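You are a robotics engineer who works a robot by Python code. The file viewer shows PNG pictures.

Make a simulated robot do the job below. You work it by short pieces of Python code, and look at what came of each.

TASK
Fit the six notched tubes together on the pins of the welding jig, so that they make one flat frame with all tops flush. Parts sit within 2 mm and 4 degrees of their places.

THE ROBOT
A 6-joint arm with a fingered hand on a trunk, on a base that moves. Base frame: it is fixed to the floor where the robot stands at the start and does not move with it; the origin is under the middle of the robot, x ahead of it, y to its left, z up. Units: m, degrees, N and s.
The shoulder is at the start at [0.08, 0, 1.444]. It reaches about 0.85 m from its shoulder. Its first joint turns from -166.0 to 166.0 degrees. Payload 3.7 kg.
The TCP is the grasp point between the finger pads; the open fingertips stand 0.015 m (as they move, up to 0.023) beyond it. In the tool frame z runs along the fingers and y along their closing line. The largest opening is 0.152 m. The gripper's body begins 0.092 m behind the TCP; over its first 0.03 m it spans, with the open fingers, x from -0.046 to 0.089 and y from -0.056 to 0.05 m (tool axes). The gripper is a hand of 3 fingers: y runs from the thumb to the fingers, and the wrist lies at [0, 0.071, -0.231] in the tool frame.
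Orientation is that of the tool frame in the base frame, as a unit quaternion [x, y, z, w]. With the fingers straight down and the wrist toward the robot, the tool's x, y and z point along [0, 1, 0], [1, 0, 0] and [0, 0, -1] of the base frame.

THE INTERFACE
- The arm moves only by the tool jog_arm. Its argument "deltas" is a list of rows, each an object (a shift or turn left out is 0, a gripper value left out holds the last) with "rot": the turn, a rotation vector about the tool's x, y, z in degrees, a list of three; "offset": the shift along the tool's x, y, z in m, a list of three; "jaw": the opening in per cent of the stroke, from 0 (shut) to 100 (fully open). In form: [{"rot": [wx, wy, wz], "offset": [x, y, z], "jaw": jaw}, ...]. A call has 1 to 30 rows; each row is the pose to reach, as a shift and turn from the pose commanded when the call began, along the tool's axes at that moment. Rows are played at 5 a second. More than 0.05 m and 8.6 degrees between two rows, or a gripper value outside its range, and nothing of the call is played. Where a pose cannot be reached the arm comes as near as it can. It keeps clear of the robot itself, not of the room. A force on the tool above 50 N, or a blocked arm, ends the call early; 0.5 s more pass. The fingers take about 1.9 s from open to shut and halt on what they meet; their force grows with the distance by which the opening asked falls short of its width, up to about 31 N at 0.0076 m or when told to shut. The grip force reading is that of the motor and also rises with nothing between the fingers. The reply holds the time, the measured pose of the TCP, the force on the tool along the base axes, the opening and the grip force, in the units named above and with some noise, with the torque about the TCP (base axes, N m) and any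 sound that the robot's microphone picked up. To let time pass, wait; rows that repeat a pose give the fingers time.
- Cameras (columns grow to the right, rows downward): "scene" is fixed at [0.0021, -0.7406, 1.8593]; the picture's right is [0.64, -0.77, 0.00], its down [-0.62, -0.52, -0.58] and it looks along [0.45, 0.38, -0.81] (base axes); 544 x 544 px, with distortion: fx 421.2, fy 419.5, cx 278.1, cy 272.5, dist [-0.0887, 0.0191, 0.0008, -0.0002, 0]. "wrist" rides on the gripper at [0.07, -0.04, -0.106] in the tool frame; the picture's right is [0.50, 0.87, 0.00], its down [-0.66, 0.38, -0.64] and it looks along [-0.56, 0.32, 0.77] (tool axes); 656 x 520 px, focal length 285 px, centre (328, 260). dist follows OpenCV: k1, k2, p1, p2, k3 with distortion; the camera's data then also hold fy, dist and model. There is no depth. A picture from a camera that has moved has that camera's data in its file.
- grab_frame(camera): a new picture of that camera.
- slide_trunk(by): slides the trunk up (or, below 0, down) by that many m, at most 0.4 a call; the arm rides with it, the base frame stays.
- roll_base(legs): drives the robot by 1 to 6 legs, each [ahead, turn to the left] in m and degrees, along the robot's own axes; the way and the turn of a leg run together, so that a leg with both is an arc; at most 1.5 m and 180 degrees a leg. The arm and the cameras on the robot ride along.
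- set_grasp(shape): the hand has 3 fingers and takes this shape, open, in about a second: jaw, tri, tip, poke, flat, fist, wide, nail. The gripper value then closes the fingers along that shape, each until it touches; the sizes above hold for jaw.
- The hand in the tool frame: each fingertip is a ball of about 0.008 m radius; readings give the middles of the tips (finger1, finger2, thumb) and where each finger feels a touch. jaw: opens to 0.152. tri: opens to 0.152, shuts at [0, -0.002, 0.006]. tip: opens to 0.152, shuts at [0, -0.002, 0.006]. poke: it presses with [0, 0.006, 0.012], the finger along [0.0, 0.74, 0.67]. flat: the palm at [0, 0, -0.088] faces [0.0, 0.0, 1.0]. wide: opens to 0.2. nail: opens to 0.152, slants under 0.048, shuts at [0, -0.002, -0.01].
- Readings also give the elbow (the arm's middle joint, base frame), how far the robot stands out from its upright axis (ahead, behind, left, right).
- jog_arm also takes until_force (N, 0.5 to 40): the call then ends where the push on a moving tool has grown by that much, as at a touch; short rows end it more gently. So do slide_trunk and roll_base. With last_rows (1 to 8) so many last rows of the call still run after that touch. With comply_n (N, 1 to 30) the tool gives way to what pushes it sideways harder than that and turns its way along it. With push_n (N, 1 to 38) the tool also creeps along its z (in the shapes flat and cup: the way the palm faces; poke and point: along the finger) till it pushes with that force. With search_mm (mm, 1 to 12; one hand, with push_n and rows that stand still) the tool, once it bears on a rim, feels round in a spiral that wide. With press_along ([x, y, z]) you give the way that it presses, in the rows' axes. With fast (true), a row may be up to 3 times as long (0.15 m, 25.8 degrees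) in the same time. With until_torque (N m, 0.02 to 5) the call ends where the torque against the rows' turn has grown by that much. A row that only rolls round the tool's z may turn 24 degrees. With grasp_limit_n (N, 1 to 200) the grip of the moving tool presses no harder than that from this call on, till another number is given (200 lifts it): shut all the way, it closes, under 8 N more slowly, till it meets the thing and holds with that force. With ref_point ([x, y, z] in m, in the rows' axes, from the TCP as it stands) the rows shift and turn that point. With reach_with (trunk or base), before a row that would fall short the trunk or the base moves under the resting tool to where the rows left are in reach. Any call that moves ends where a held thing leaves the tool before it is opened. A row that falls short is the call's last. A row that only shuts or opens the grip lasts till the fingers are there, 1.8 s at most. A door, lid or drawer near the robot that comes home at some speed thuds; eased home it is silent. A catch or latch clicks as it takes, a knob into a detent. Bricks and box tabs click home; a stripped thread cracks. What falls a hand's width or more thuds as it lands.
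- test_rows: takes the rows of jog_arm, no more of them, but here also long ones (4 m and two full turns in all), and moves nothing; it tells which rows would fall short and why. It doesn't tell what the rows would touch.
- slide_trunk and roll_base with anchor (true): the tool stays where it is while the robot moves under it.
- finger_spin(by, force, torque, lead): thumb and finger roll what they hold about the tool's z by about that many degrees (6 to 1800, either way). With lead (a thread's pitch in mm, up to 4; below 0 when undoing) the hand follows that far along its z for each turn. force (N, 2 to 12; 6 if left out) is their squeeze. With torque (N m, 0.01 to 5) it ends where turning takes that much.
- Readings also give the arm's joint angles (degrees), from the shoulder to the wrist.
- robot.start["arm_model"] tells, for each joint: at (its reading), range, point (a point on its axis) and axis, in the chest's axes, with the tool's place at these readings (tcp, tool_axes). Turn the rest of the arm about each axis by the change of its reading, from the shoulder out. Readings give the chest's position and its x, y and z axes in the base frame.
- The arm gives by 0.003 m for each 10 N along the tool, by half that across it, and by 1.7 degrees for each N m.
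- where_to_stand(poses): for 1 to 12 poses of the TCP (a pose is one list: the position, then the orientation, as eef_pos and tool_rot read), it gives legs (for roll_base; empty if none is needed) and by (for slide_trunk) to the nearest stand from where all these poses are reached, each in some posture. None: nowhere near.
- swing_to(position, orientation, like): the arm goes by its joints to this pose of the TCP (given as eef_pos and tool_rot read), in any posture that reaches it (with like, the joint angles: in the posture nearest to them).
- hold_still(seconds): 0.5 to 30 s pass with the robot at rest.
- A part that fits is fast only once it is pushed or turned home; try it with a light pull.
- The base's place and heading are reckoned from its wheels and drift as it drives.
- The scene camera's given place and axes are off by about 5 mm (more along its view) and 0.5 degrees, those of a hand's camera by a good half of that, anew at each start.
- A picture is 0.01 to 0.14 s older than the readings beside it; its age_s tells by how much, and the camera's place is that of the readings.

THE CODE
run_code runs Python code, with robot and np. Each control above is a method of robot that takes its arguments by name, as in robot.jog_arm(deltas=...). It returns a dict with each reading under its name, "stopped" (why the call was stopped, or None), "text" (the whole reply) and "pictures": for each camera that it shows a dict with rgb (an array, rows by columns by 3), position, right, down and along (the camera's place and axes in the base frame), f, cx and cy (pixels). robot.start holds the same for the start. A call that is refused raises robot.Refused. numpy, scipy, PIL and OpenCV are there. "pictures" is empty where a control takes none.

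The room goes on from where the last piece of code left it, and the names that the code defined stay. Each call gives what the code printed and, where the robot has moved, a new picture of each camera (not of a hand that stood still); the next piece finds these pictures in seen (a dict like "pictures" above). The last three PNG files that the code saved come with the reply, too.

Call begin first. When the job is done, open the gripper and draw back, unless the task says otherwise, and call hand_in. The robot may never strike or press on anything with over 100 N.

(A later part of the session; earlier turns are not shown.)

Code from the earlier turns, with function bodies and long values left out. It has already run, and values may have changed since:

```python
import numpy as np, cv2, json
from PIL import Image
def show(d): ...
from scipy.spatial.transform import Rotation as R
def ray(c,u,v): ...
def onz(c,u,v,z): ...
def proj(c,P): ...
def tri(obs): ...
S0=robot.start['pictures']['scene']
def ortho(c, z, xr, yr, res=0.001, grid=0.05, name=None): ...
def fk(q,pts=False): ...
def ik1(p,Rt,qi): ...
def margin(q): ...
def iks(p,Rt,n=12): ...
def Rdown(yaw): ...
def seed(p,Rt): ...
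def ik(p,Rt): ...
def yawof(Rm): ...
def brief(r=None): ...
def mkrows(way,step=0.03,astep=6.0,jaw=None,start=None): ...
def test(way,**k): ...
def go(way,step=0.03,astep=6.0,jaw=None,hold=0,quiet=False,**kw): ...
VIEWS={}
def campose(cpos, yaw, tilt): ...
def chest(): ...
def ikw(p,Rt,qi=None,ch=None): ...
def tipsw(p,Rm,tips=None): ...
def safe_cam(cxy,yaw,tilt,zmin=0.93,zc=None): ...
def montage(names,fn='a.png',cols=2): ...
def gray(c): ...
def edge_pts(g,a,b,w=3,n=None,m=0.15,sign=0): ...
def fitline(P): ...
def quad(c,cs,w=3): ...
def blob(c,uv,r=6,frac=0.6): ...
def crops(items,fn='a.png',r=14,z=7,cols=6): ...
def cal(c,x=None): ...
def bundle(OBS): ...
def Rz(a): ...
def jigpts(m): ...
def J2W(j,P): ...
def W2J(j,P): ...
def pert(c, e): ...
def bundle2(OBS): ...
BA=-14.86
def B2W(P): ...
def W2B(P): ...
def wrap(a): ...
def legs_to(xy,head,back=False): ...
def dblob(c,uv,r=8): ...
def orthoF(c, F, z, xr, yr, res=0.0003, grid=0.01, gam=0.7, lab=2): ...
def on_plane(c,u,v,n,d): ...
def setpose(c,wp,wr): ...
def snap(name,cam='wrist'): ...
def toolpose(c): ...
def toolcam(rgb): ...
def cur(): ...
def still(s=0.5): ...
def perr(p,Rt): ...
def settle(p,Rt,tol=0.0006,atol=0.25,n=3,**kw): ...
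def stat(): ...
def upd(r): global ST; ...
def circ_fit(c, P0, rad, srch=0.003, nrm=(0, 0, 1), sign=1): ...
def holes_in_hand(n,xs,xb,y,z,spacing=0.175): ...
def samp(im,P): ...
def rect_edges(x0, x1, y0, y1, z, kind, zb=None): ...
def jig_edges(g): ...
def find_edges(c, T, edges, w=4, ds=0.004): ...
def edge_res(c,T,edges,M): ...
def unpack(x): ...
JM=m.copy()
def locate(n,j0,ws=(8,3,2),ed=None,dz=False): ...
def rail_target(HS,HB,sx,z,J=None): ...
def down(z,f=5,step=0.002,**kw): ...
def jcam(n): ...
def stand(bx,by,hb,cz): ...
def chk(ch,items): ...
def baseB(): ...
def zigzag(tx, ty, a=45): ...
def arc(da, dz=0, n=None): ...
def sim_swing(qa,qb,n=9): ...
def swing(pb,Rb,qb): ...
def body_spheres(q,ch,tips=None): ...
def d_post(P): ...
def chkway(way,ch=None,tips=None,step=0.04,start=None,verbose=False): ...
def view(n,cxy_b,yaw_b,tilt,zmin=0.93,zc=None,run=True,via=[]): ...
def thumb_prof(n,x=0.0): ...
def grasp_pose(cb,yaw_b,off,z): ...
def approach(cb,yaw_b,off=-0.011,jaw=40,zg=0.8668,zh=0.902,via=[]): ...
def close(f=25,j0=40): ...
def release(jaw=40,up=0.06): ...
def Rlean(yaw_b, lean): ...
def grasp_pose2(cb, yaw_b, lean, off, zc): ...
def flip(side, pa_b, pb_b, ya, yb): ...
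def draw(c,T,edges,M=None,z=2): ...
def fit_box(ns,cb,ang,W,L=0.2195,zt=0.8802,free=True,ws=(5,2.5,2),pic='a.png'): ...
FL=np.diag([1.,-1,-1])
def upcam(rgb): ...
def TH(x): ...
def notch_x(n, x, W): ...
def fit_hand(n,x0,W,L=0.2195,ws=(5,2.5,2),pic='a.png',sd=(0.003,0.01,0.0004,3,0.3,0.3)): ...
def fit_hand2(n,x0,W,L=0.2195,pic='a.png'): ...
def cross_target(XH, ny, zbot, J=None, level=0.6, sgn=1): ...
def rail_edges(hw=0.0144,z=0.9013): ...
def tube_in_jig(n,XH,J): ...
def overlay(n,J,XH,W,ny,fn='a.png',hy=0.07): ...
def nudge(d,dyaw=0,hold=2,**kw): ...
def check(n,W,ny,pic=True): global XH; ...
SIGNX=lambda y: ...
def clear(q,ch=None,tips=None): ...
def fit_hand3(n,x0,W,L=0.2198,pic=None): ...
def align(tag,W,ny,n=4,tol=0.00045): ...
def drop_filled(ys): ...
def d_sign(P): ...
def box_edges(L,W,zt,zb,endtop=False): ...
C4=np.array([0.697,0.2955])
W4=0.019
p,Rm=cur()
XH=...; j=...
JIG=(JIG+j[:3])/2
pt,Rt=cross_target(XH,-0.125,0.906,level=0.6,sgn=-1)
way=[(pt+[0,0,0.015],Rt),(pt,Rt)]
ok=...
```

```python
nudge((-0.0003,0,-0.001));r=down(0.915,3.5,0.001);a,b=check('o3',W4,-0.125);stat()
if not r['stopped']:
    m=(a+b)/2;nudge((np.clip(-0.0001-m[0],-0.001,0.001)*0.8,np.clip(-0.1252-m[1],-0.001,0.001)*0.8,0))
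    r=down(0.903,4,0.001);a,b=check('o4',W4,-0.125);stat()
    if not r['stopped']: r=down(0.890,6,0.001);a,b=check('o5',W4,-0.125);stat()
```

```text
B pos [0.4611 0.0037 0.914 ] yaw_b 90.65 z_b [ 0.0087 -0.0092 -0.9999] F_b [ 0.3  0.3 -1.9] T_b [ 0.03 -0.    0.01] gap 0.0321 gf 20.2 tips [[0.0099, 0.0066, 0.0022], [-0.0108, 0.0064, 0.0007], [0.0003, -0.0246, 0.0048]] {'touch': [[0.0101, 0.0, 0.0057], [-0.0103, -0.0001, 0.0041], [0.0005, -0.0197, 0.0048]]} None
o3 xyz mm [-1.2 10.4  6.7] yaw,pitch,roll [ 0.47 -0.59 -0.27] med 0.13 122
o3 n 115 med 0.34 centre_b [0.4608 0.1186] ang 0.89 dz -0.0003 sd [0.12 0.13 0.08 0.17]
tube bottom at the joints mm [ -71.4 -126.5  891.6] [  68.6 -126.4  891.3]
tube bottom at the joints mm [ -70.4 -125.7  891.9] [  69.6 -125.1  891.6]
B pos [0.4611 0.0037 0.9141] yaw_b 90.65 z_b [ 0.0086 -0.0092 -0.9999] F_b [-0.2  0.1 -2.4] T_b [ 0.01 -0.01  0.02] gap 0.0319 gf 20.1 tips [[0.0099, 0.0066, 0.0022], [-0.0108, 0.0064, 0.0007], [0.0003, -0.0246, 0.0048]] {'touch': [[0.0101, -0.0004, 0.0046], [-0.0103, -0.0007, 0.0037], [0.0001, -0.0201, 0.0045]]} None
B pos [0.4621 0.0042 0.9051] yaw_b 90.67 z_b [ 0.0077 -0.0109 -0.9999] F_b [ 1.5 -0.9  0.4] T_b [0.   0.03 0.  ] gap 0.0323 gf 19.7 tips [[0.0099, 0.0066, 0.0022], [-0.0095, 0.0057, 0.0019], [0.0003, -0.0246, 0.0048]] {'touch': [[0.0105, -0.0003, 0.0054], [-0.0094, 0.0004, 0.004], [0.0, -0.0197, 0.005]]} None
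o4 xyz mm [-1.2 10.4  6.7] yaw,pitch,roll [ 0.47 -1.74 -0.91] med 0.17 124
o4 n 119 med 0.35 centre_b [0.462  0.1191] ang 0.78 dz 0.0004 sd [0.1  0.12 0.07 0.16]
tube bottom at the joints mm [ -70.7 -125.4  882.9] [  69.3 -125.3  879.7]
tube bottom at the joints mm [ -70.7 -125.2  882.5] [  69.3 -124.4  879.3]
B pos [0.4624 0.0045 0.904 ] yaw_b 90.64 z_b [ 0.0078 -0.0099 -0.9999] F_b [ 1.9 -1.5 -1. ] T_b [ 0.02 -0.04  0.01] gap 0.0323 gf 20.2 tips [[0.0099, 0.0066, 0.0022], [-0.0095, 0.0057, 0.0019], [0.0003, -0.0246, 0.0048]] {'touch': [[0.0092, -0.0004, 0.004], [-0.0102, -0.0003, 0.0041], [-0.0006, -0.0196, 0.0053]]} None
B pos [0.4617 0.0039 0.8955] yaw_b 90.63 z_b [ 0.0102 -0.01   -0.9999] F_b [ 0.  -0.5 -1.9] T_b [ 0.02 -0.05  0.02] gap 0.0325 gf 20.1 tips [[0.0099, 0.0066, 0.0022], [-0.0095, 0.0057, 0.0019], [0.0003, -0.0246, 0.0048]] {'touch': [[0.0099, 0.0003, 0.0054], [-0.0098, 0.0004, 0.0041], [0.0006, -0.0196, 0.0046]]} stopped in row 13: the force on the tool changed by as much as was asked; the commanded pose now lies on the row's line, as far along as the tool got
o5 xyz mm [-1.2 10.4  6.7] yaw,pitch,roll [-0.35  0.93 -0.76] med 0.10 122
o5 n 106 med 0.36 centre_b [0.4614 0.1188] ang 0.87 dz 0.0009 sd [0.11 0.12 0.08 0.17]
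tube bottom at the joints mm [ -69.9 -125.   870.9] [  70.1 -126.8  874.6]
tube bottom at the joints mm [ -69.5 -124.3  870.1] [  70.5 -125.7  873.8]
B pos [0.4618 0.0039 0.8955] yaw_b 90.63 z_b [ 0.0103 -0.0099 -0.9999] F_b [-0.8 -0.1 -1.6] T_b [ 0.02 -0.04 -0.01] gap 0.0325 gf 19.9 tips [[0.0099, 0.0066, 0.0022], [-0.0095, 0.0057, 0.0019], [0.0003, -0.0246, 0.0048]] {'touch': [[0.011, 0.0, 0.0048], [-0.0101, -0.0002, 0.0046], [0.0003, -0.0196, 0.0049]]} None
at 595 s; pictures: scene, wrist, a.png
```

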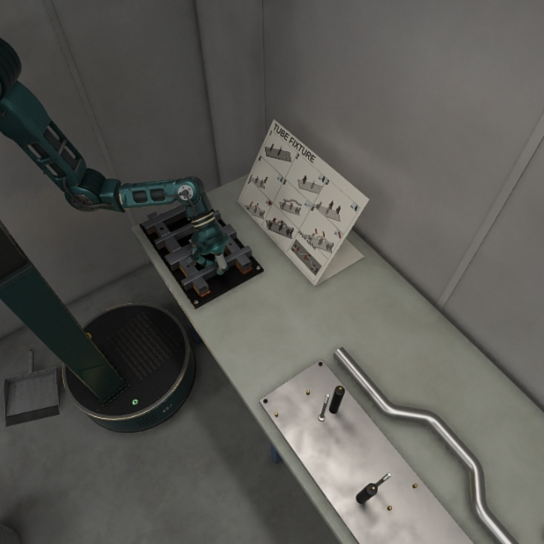

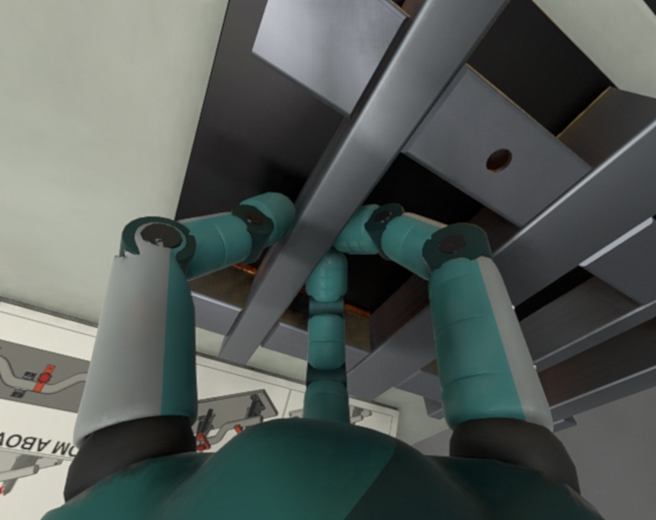

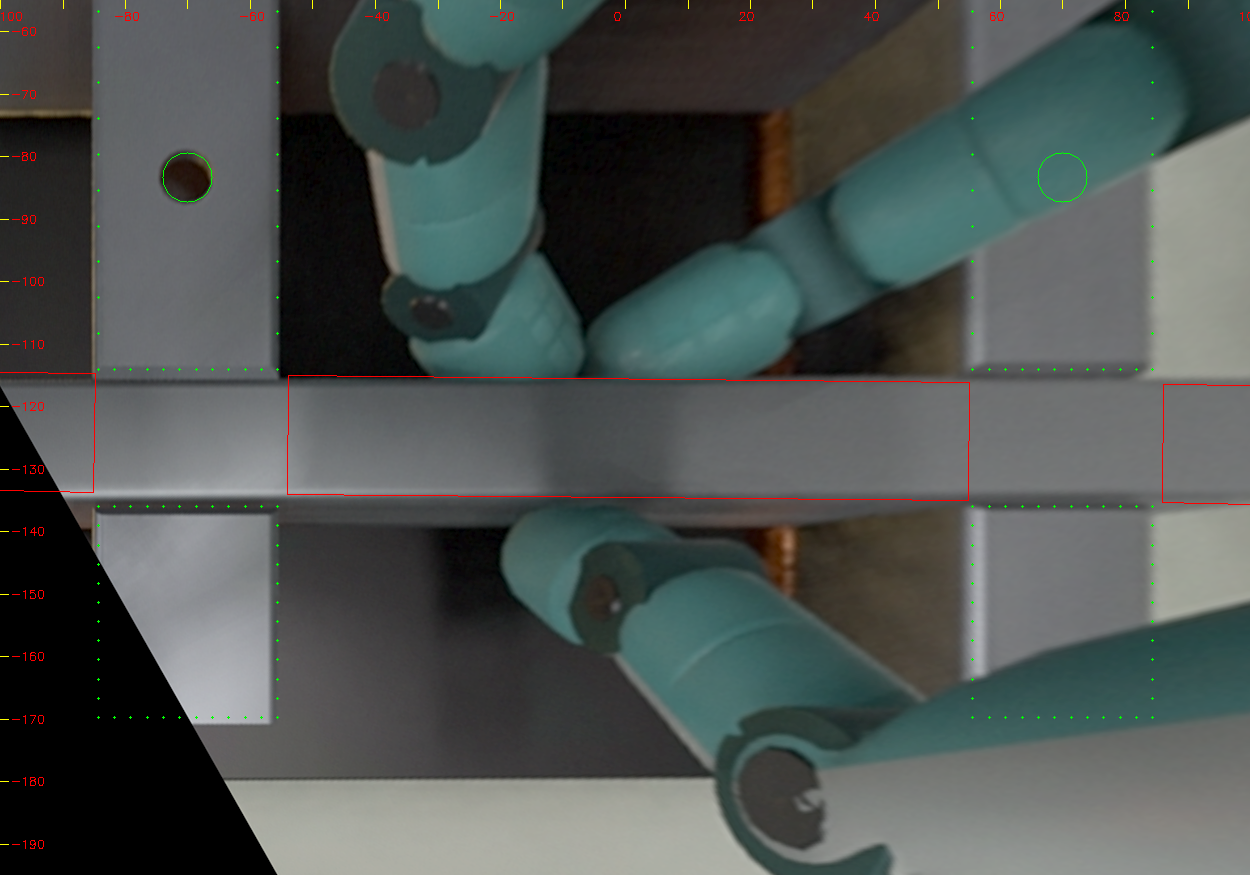

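```python
upd(robot.jog_arm(deltas=[{'jaw':29}]*3));stat();nudge((0,-0.0015,0),hold=1)
p,Rm=cur();go([(p+[0,0,0.07],Rm)],step=0.008,quiet=True);upd(robot.jog_arm(deltas=[{'jaw':100}]));stat()
view('z1',(0.46,-0.13),140,5,0.93)
view('z2',(0.46,0.07),135,25,0.97)
view('z3',(0.33,0.10),80,10,0.94)
view('z4',(0.47,0.20),150,25,0.96)
montage([n for n in ['z1','z2','z3','z4'] if n in VIEWS])
```

```text
B pos [0.4618 0.0038 0.8954] yaw_b 90.63 z_b [ 0.01   -0.0105 -0.9999] F_b [-0.2  0.2  0. ] T_b [ 0.01  0.01 -0.03] gap 0.044 gf 0.0 tips [[0.0267, 0.0152, 0.0061], [-0.0267, 0.0149, 0.0055], [0.0001, -0.0301, 0.0062]] {} None
B pos [0.4625 0.003  0.9649] yaw_b 90.62 z_b [ 0.0095 -0.0105 -0.9999] F_b [ 0.1 -0.1 -0.1] T_b [-0.    0.01 -0.03] gap 0.1504 gf 0.1 tips [[0.0727, 0.0413, 0.0064], [-0.0724, 0.0412, 0.006], [0.0, -0.0852, 0.0053]] {} None
z1 tcp_b [ 0.4727 -0.0601  0.9512]
path: margin 0 err 0.0389 {'sign': ('finger', 0.151), 'post': ('cam', 0.376), 'bench': ('wrist', 0.11), 'wall': ('finger', 0.349)} end q [  51.   13.    0.   93.  -13.  -62. -172.]
not run
z2 tcp_b [0.4677 0.0972 1.0186]
path: margin 12 err 0.0000 {'sign': ('finger', 0.163), 'post': ('finger', 0.439), 'bench': ('wrist', 0.137), 'wall': ('finger', 0.358)} end q [  18.   -0.    0.  119.  -43.  -81. -160.]
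z3 tcp_b [0.3874 0.1205 0.9684]
path: margin 6 err 0.0000 {'sign': ('finger', 0.203), 'post': ('finger', 0.534), 'bench': ('wrist', 0.131), 'wall': ('wrist', 0.367)} end q [  25.   -1.    0.  115.  -49. -109. -117.]
z4 tcp_b [0.4704 0.2283 1.0086]
path: margin 8 err 0.0000 {'sign': ('finger', 0.183), 'post': ('finger', 0.556), 'bench': ('wrist', 0.135), 'wall': ('finger', 0.344)} end q [  -8.   -5.    0.  121.  -49.  -87. -151.]
at 611 s; pictures: scene, wrist, a.png
```

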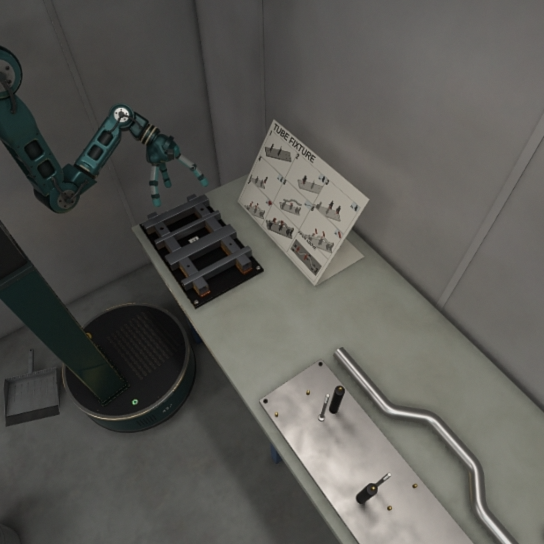

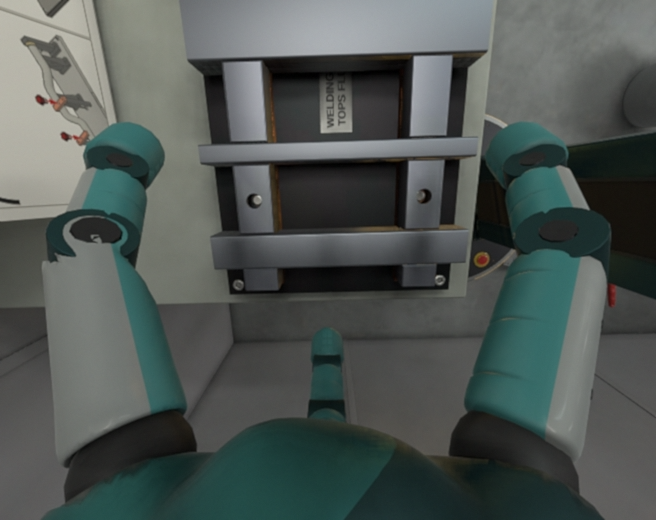

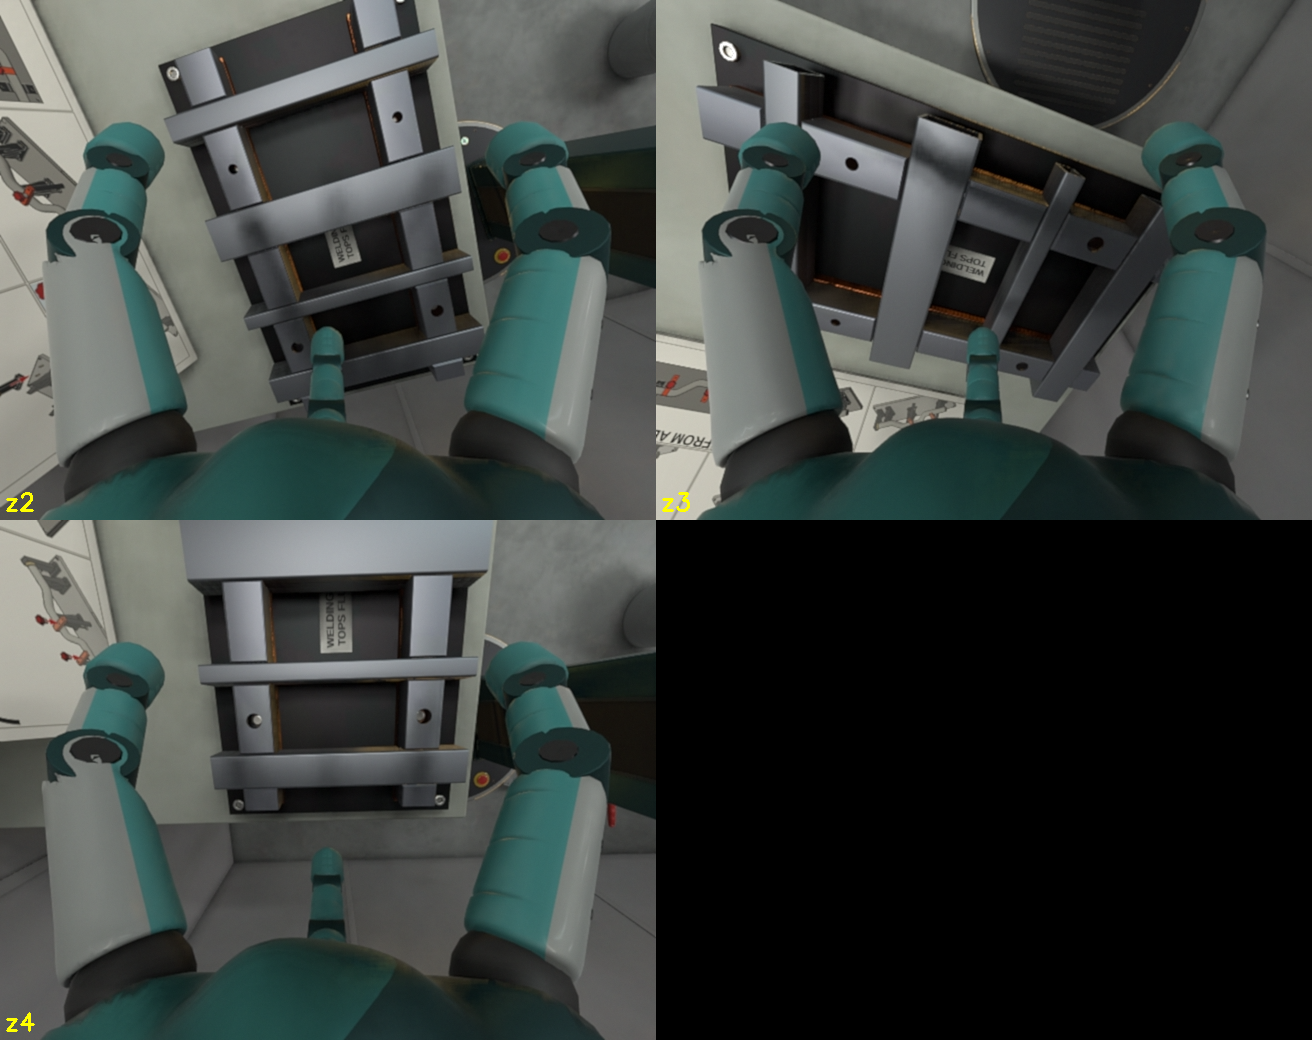

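```python
pp=B2W((0.47,-0.10,0.945));RR=Rdown(122+BA);way=[(B2W((0.47,0.02,1.0)),Rdown(125+BA)),(pp,RR)];ok,w=chkway(way)
if ok: go(way,hold=2,quiet=True);still();snap('z5')
ims=[]
for n in ('z2','z3','z5','z4'):
    J=locate(n,JIG,ws=(3,2));res=0.00045;xr=(-0.125,0.125);yr=(-0.18,0.18)
    im=orthoF(cal(VIEWS[n]),J,0.9013+J[3],xr,yr,res,grid=0.05,lab=1);px=lambda P:(int(round((P[0]-xr[0])/res)),int(round((yr[1]-P[1])/res)))
    for y,W in ((-0.125,0.02),(-0.03,0.04),(0.055,0.015),(0.135,0.03)):
        for sx in (-1,1):
            for sy in (-1,1): cv2.drawMarker(im,px((sx*0.11,y+sy*W/2)),(255,0,0),0,7,1)
    for sx in (0.07,-0.07):
        for y,r in ((JM[7],0.006),(JM[8],0.004)): cv2.circle(im,px((sx,y)),int(r/res)+1,(0,255,0),1)
        for sy in (-1,1):
            for d in (-0.015,0.015): cv2.drawMarker(im,px((sx+d,sy*0.17)),(255,0,0),0,7,1)
    ims.append(im)
Image.fromarray(np.hstack(ims[:2])).save('a.png');Image.fromarray(np.hstack(ims[2:])).save('b.png')
```

```text
path: margin 1 err 0.0000 {'sign': ('finger', 0.167), 'post': ('cam', 0.315), 'bench': ('wrist', 0.11), 'wall': ('finger', 0.348)} end q [  60.   20.    0.   83.   -6.  -63. -171.]
z2 n 111 med 0.08 centre_b [0.462  0.1185] ang 1.01 dz 0.0004 sd [0.14 0.24 0.07 0.26]
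z3 n 68 med 0.18 centre_b [0.4616 0.1189] ang 0.87 dz -0.0002 sd [0.27 0.31 0.12 0.39]
Traceback (most recent call last):
  File "code102", line 6, in <module>
    J=locate(n,JIG,ws=(3,2));res=0.00045;xr=(-0.125,0.125);yr=(-0.18,0.18)
  File "code33", line 4, in locate
    c=cal(VIEWS[n]);ed=ed or JE;x=np.r_[j0[:3],0.]
          ~~~~~^^^
KeyError: 'z5'
at 611 s; pictures: none, as the robot has not moved
```

```python
pp=B2W((0.47,-0.09,0.945));RR=Rdown(110+BA);way=[(B2W((0.47,0.02,1.0)),Rdown(118+BA)),(pp,RR)];ok,w=chkway(way)
if ok: go(way,hold=2,quiet=True);still();snap('z5')
ims=[]
for n in ('z2','z3','z5','z4'):
    J=locate(n,JIG,ws=(3,2));res=0.0004;xr=(-0.125,0.125);yr=(-0.18,0.18)
    im=orthoF(cal(VIEWS[n]),J,0.9013+J[3],xr,yr,res,grid=0.05,lab=1);px=lambda P:(int(round((P[0]-xr[0])/res)),int(round((yr[1]-P[1])/res)))
    for y,W in ((-0.125,0.02),(-0.03,0.04),(0.055,0.015),(0.135,0.03)):
        for sx in (-1,1):
            for sy in (-1,1): cv2.drawMarker(im,px((sx*0.11,y+sy*W/2)),(255,0,0),0,7,1)
    for sx in (0.07,-0.07):
        for y,r in ((JM[7],0.006),(JM[8],0.004)): cv2.circle(im,px((sx,y)),int(r/res)+1,(0,255,0),1)
        for sy in (-1,1):
            for d in (-0.015,0.015): cv2.drawMarker(im,px((sx+d,sy*0.17)),(255,0,0),0,7,1)
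    ims.append(im)
Image.fromarray(np.hstack(ims[:2])).save('a.png');Image.fromarray(np.hstack(ims[2:])).save('b.png')
```

```text
path: margin 14 err 0.0000 {'sign': ('finger', 0.157), 'post': ('cam', 0.336), 'bench': ('wrist', 0.11), 'wall': ('finger', 0.349)} end q [  57.   20.    0.   84.  -16.  -66. -156.]
z2 n 111 med 0.08 centre_b [0.462  0.1185] ang 1.01 dz 0.0004 sd [0.14 0.24 0.07 0.26]
z3 n 68 med 0.18 centre_b [0.4616 0.1189] ang 0.87 dz -0.0002 sd [0.27 0.31 0.12 0.39]
z5 n 61 med 0.02 centre_b [0.4611 0.1191] ang 0.99 dz 0.0003 sd [0.3  0.22 0.1  0.34]
z4 n 70 med 0.07 centre_b [0.462  0.1191] ang 1.00 dz -0.0003 sd [0.19 0.31 0.13 0.33]
at 615 s; pictures: scene, wrist, a.png, b.png
```

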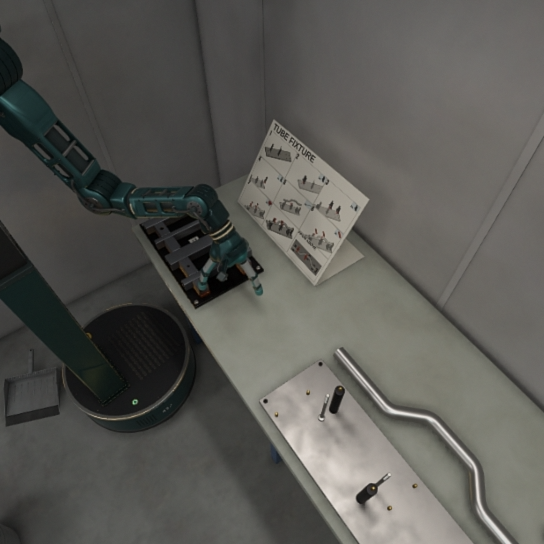

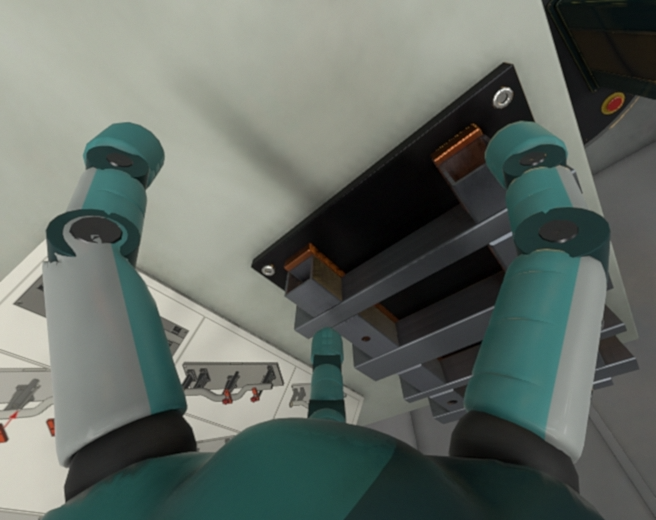

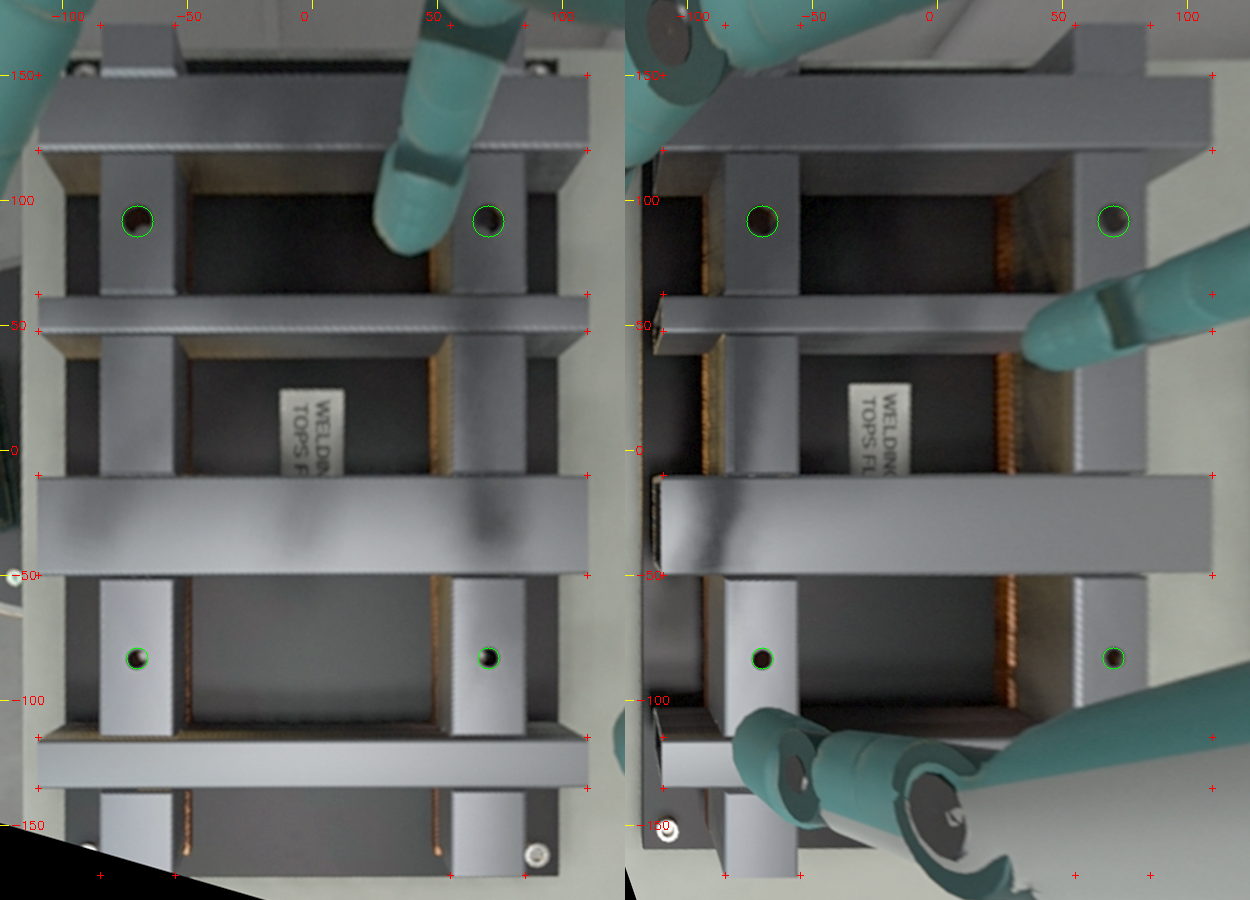

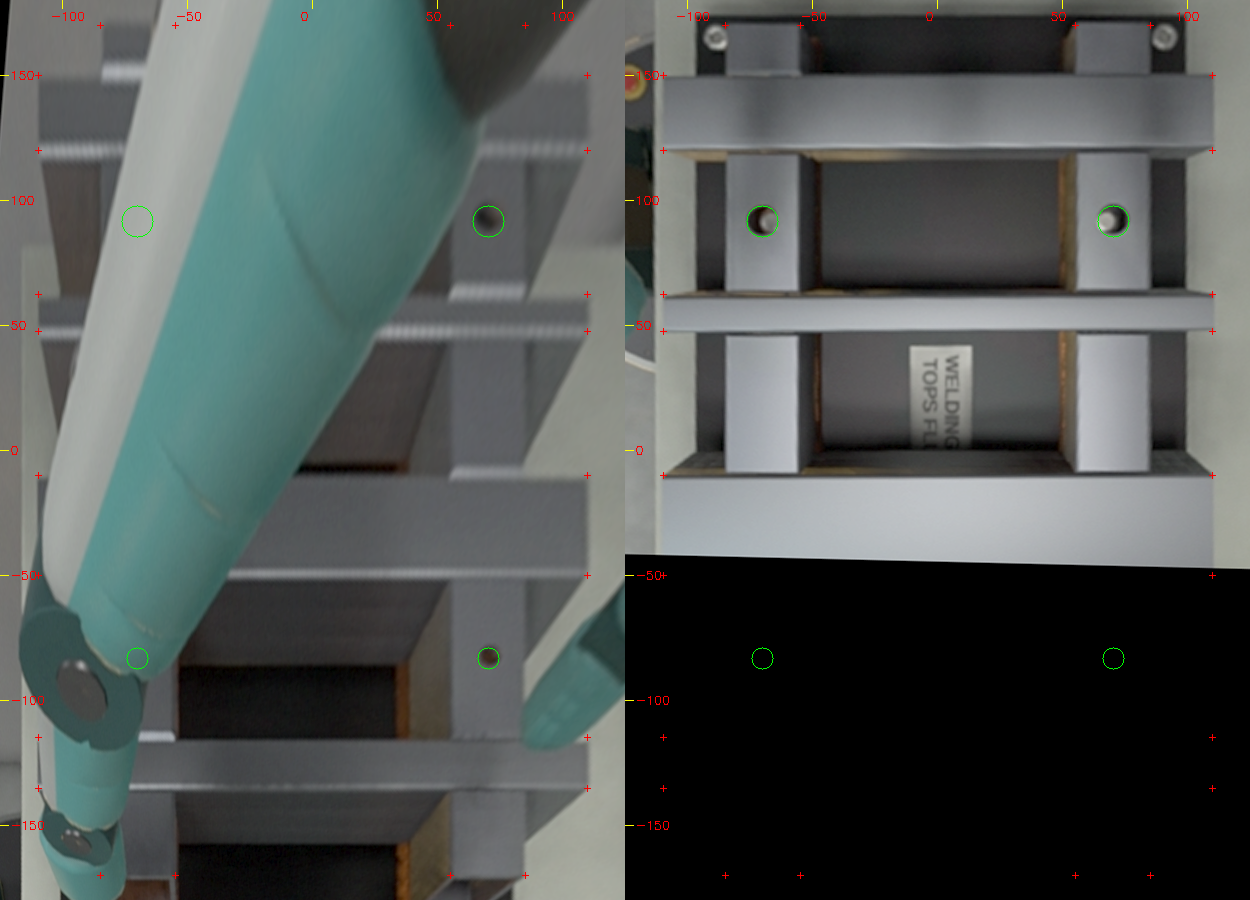

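```python
way=[(B2W((0.46,-0.08,1.02)),Rdown(108+BA)),(B2W((0.30,-0.14,1.05)),Rdown(70+BA)),(B2W((0.18,-0.16,1.05)),Rdown(50+BA))];ok,w=chkway(way)
if ok: go(way,hold=2,quiet=True)
still(1.0);stat();S=snap('end','scene')
Image.fromarray(np.hstack([cv2.resize(x['rgb'][100:544,110:544],None,fx=1.55,fy=1.55,interpolation=cv2.INTER_CUBIC) for x in (S0,S)])).save('a.png')
```

```text
path: margin 14 err 0.0000 {'sign': ('finger', 0.18), 'post': ('finger', 0.317), 'bench': ('wrist', 0.148), 'wall': ('finger', 0.368)} end q [  91.   21.    0.  105.  -29.  -97. -142.]
B pos [ 0.1807 -0.1593  1.0493] yaw_b 50.23 z_b [ 0.0004 -0.0005 -1.    ] F_b [-0.2 -0.1 -0.1] T_b [ 0.01 -0.01  0.02] gap 0.1504 gf 0.0 tips [[0.0727, 0.0413, 0.0064], [-0.0724, 0.0412, 0.006], [0.0, -0.0852, 0.0053]] {} None
at 619 s; pictures: scene, wrist, a.png
```

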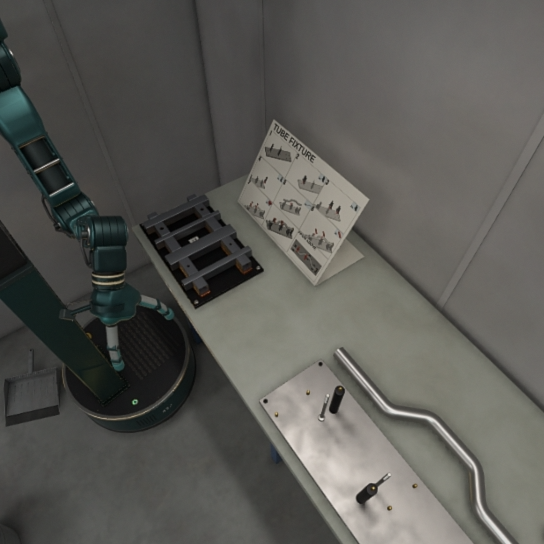

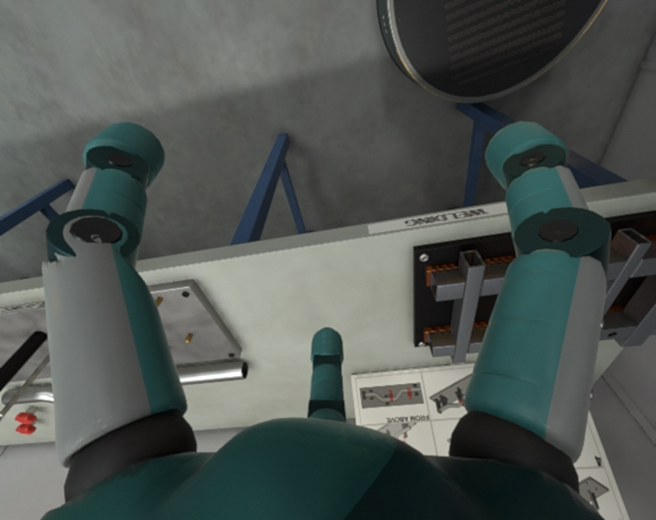

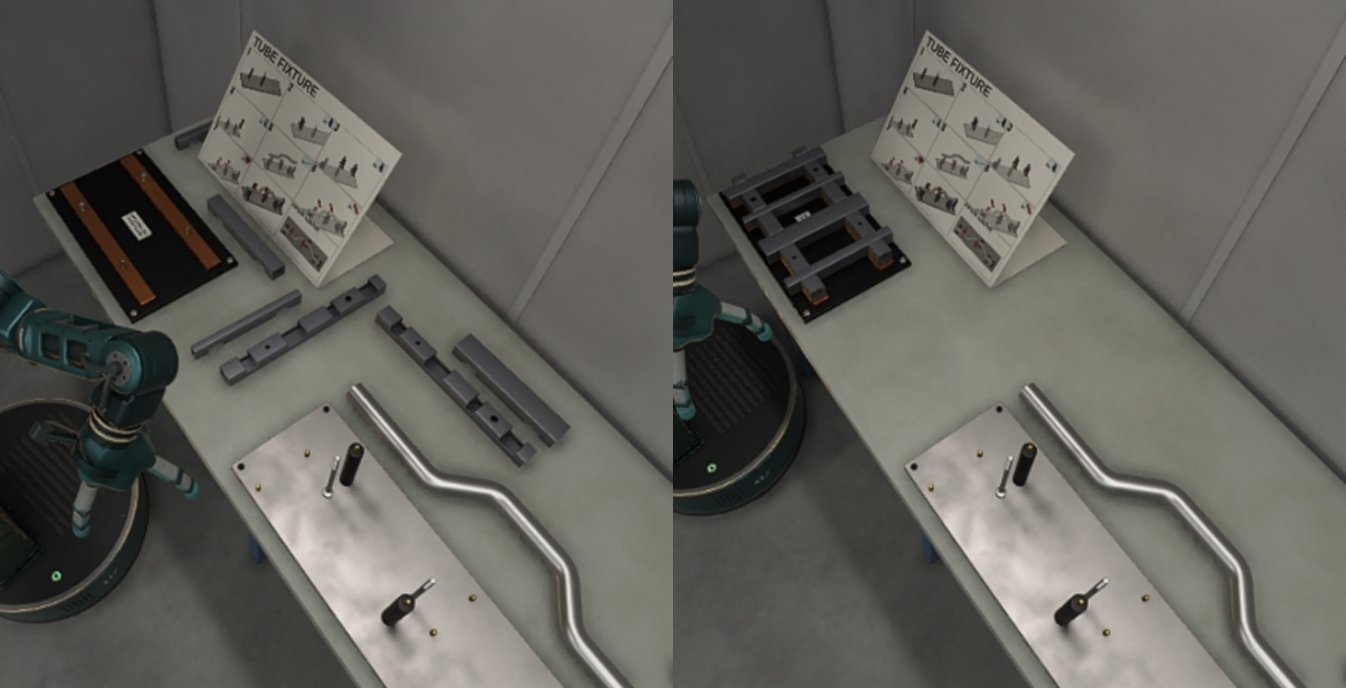

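Request:
hand_in()

```text
Handed in.
```

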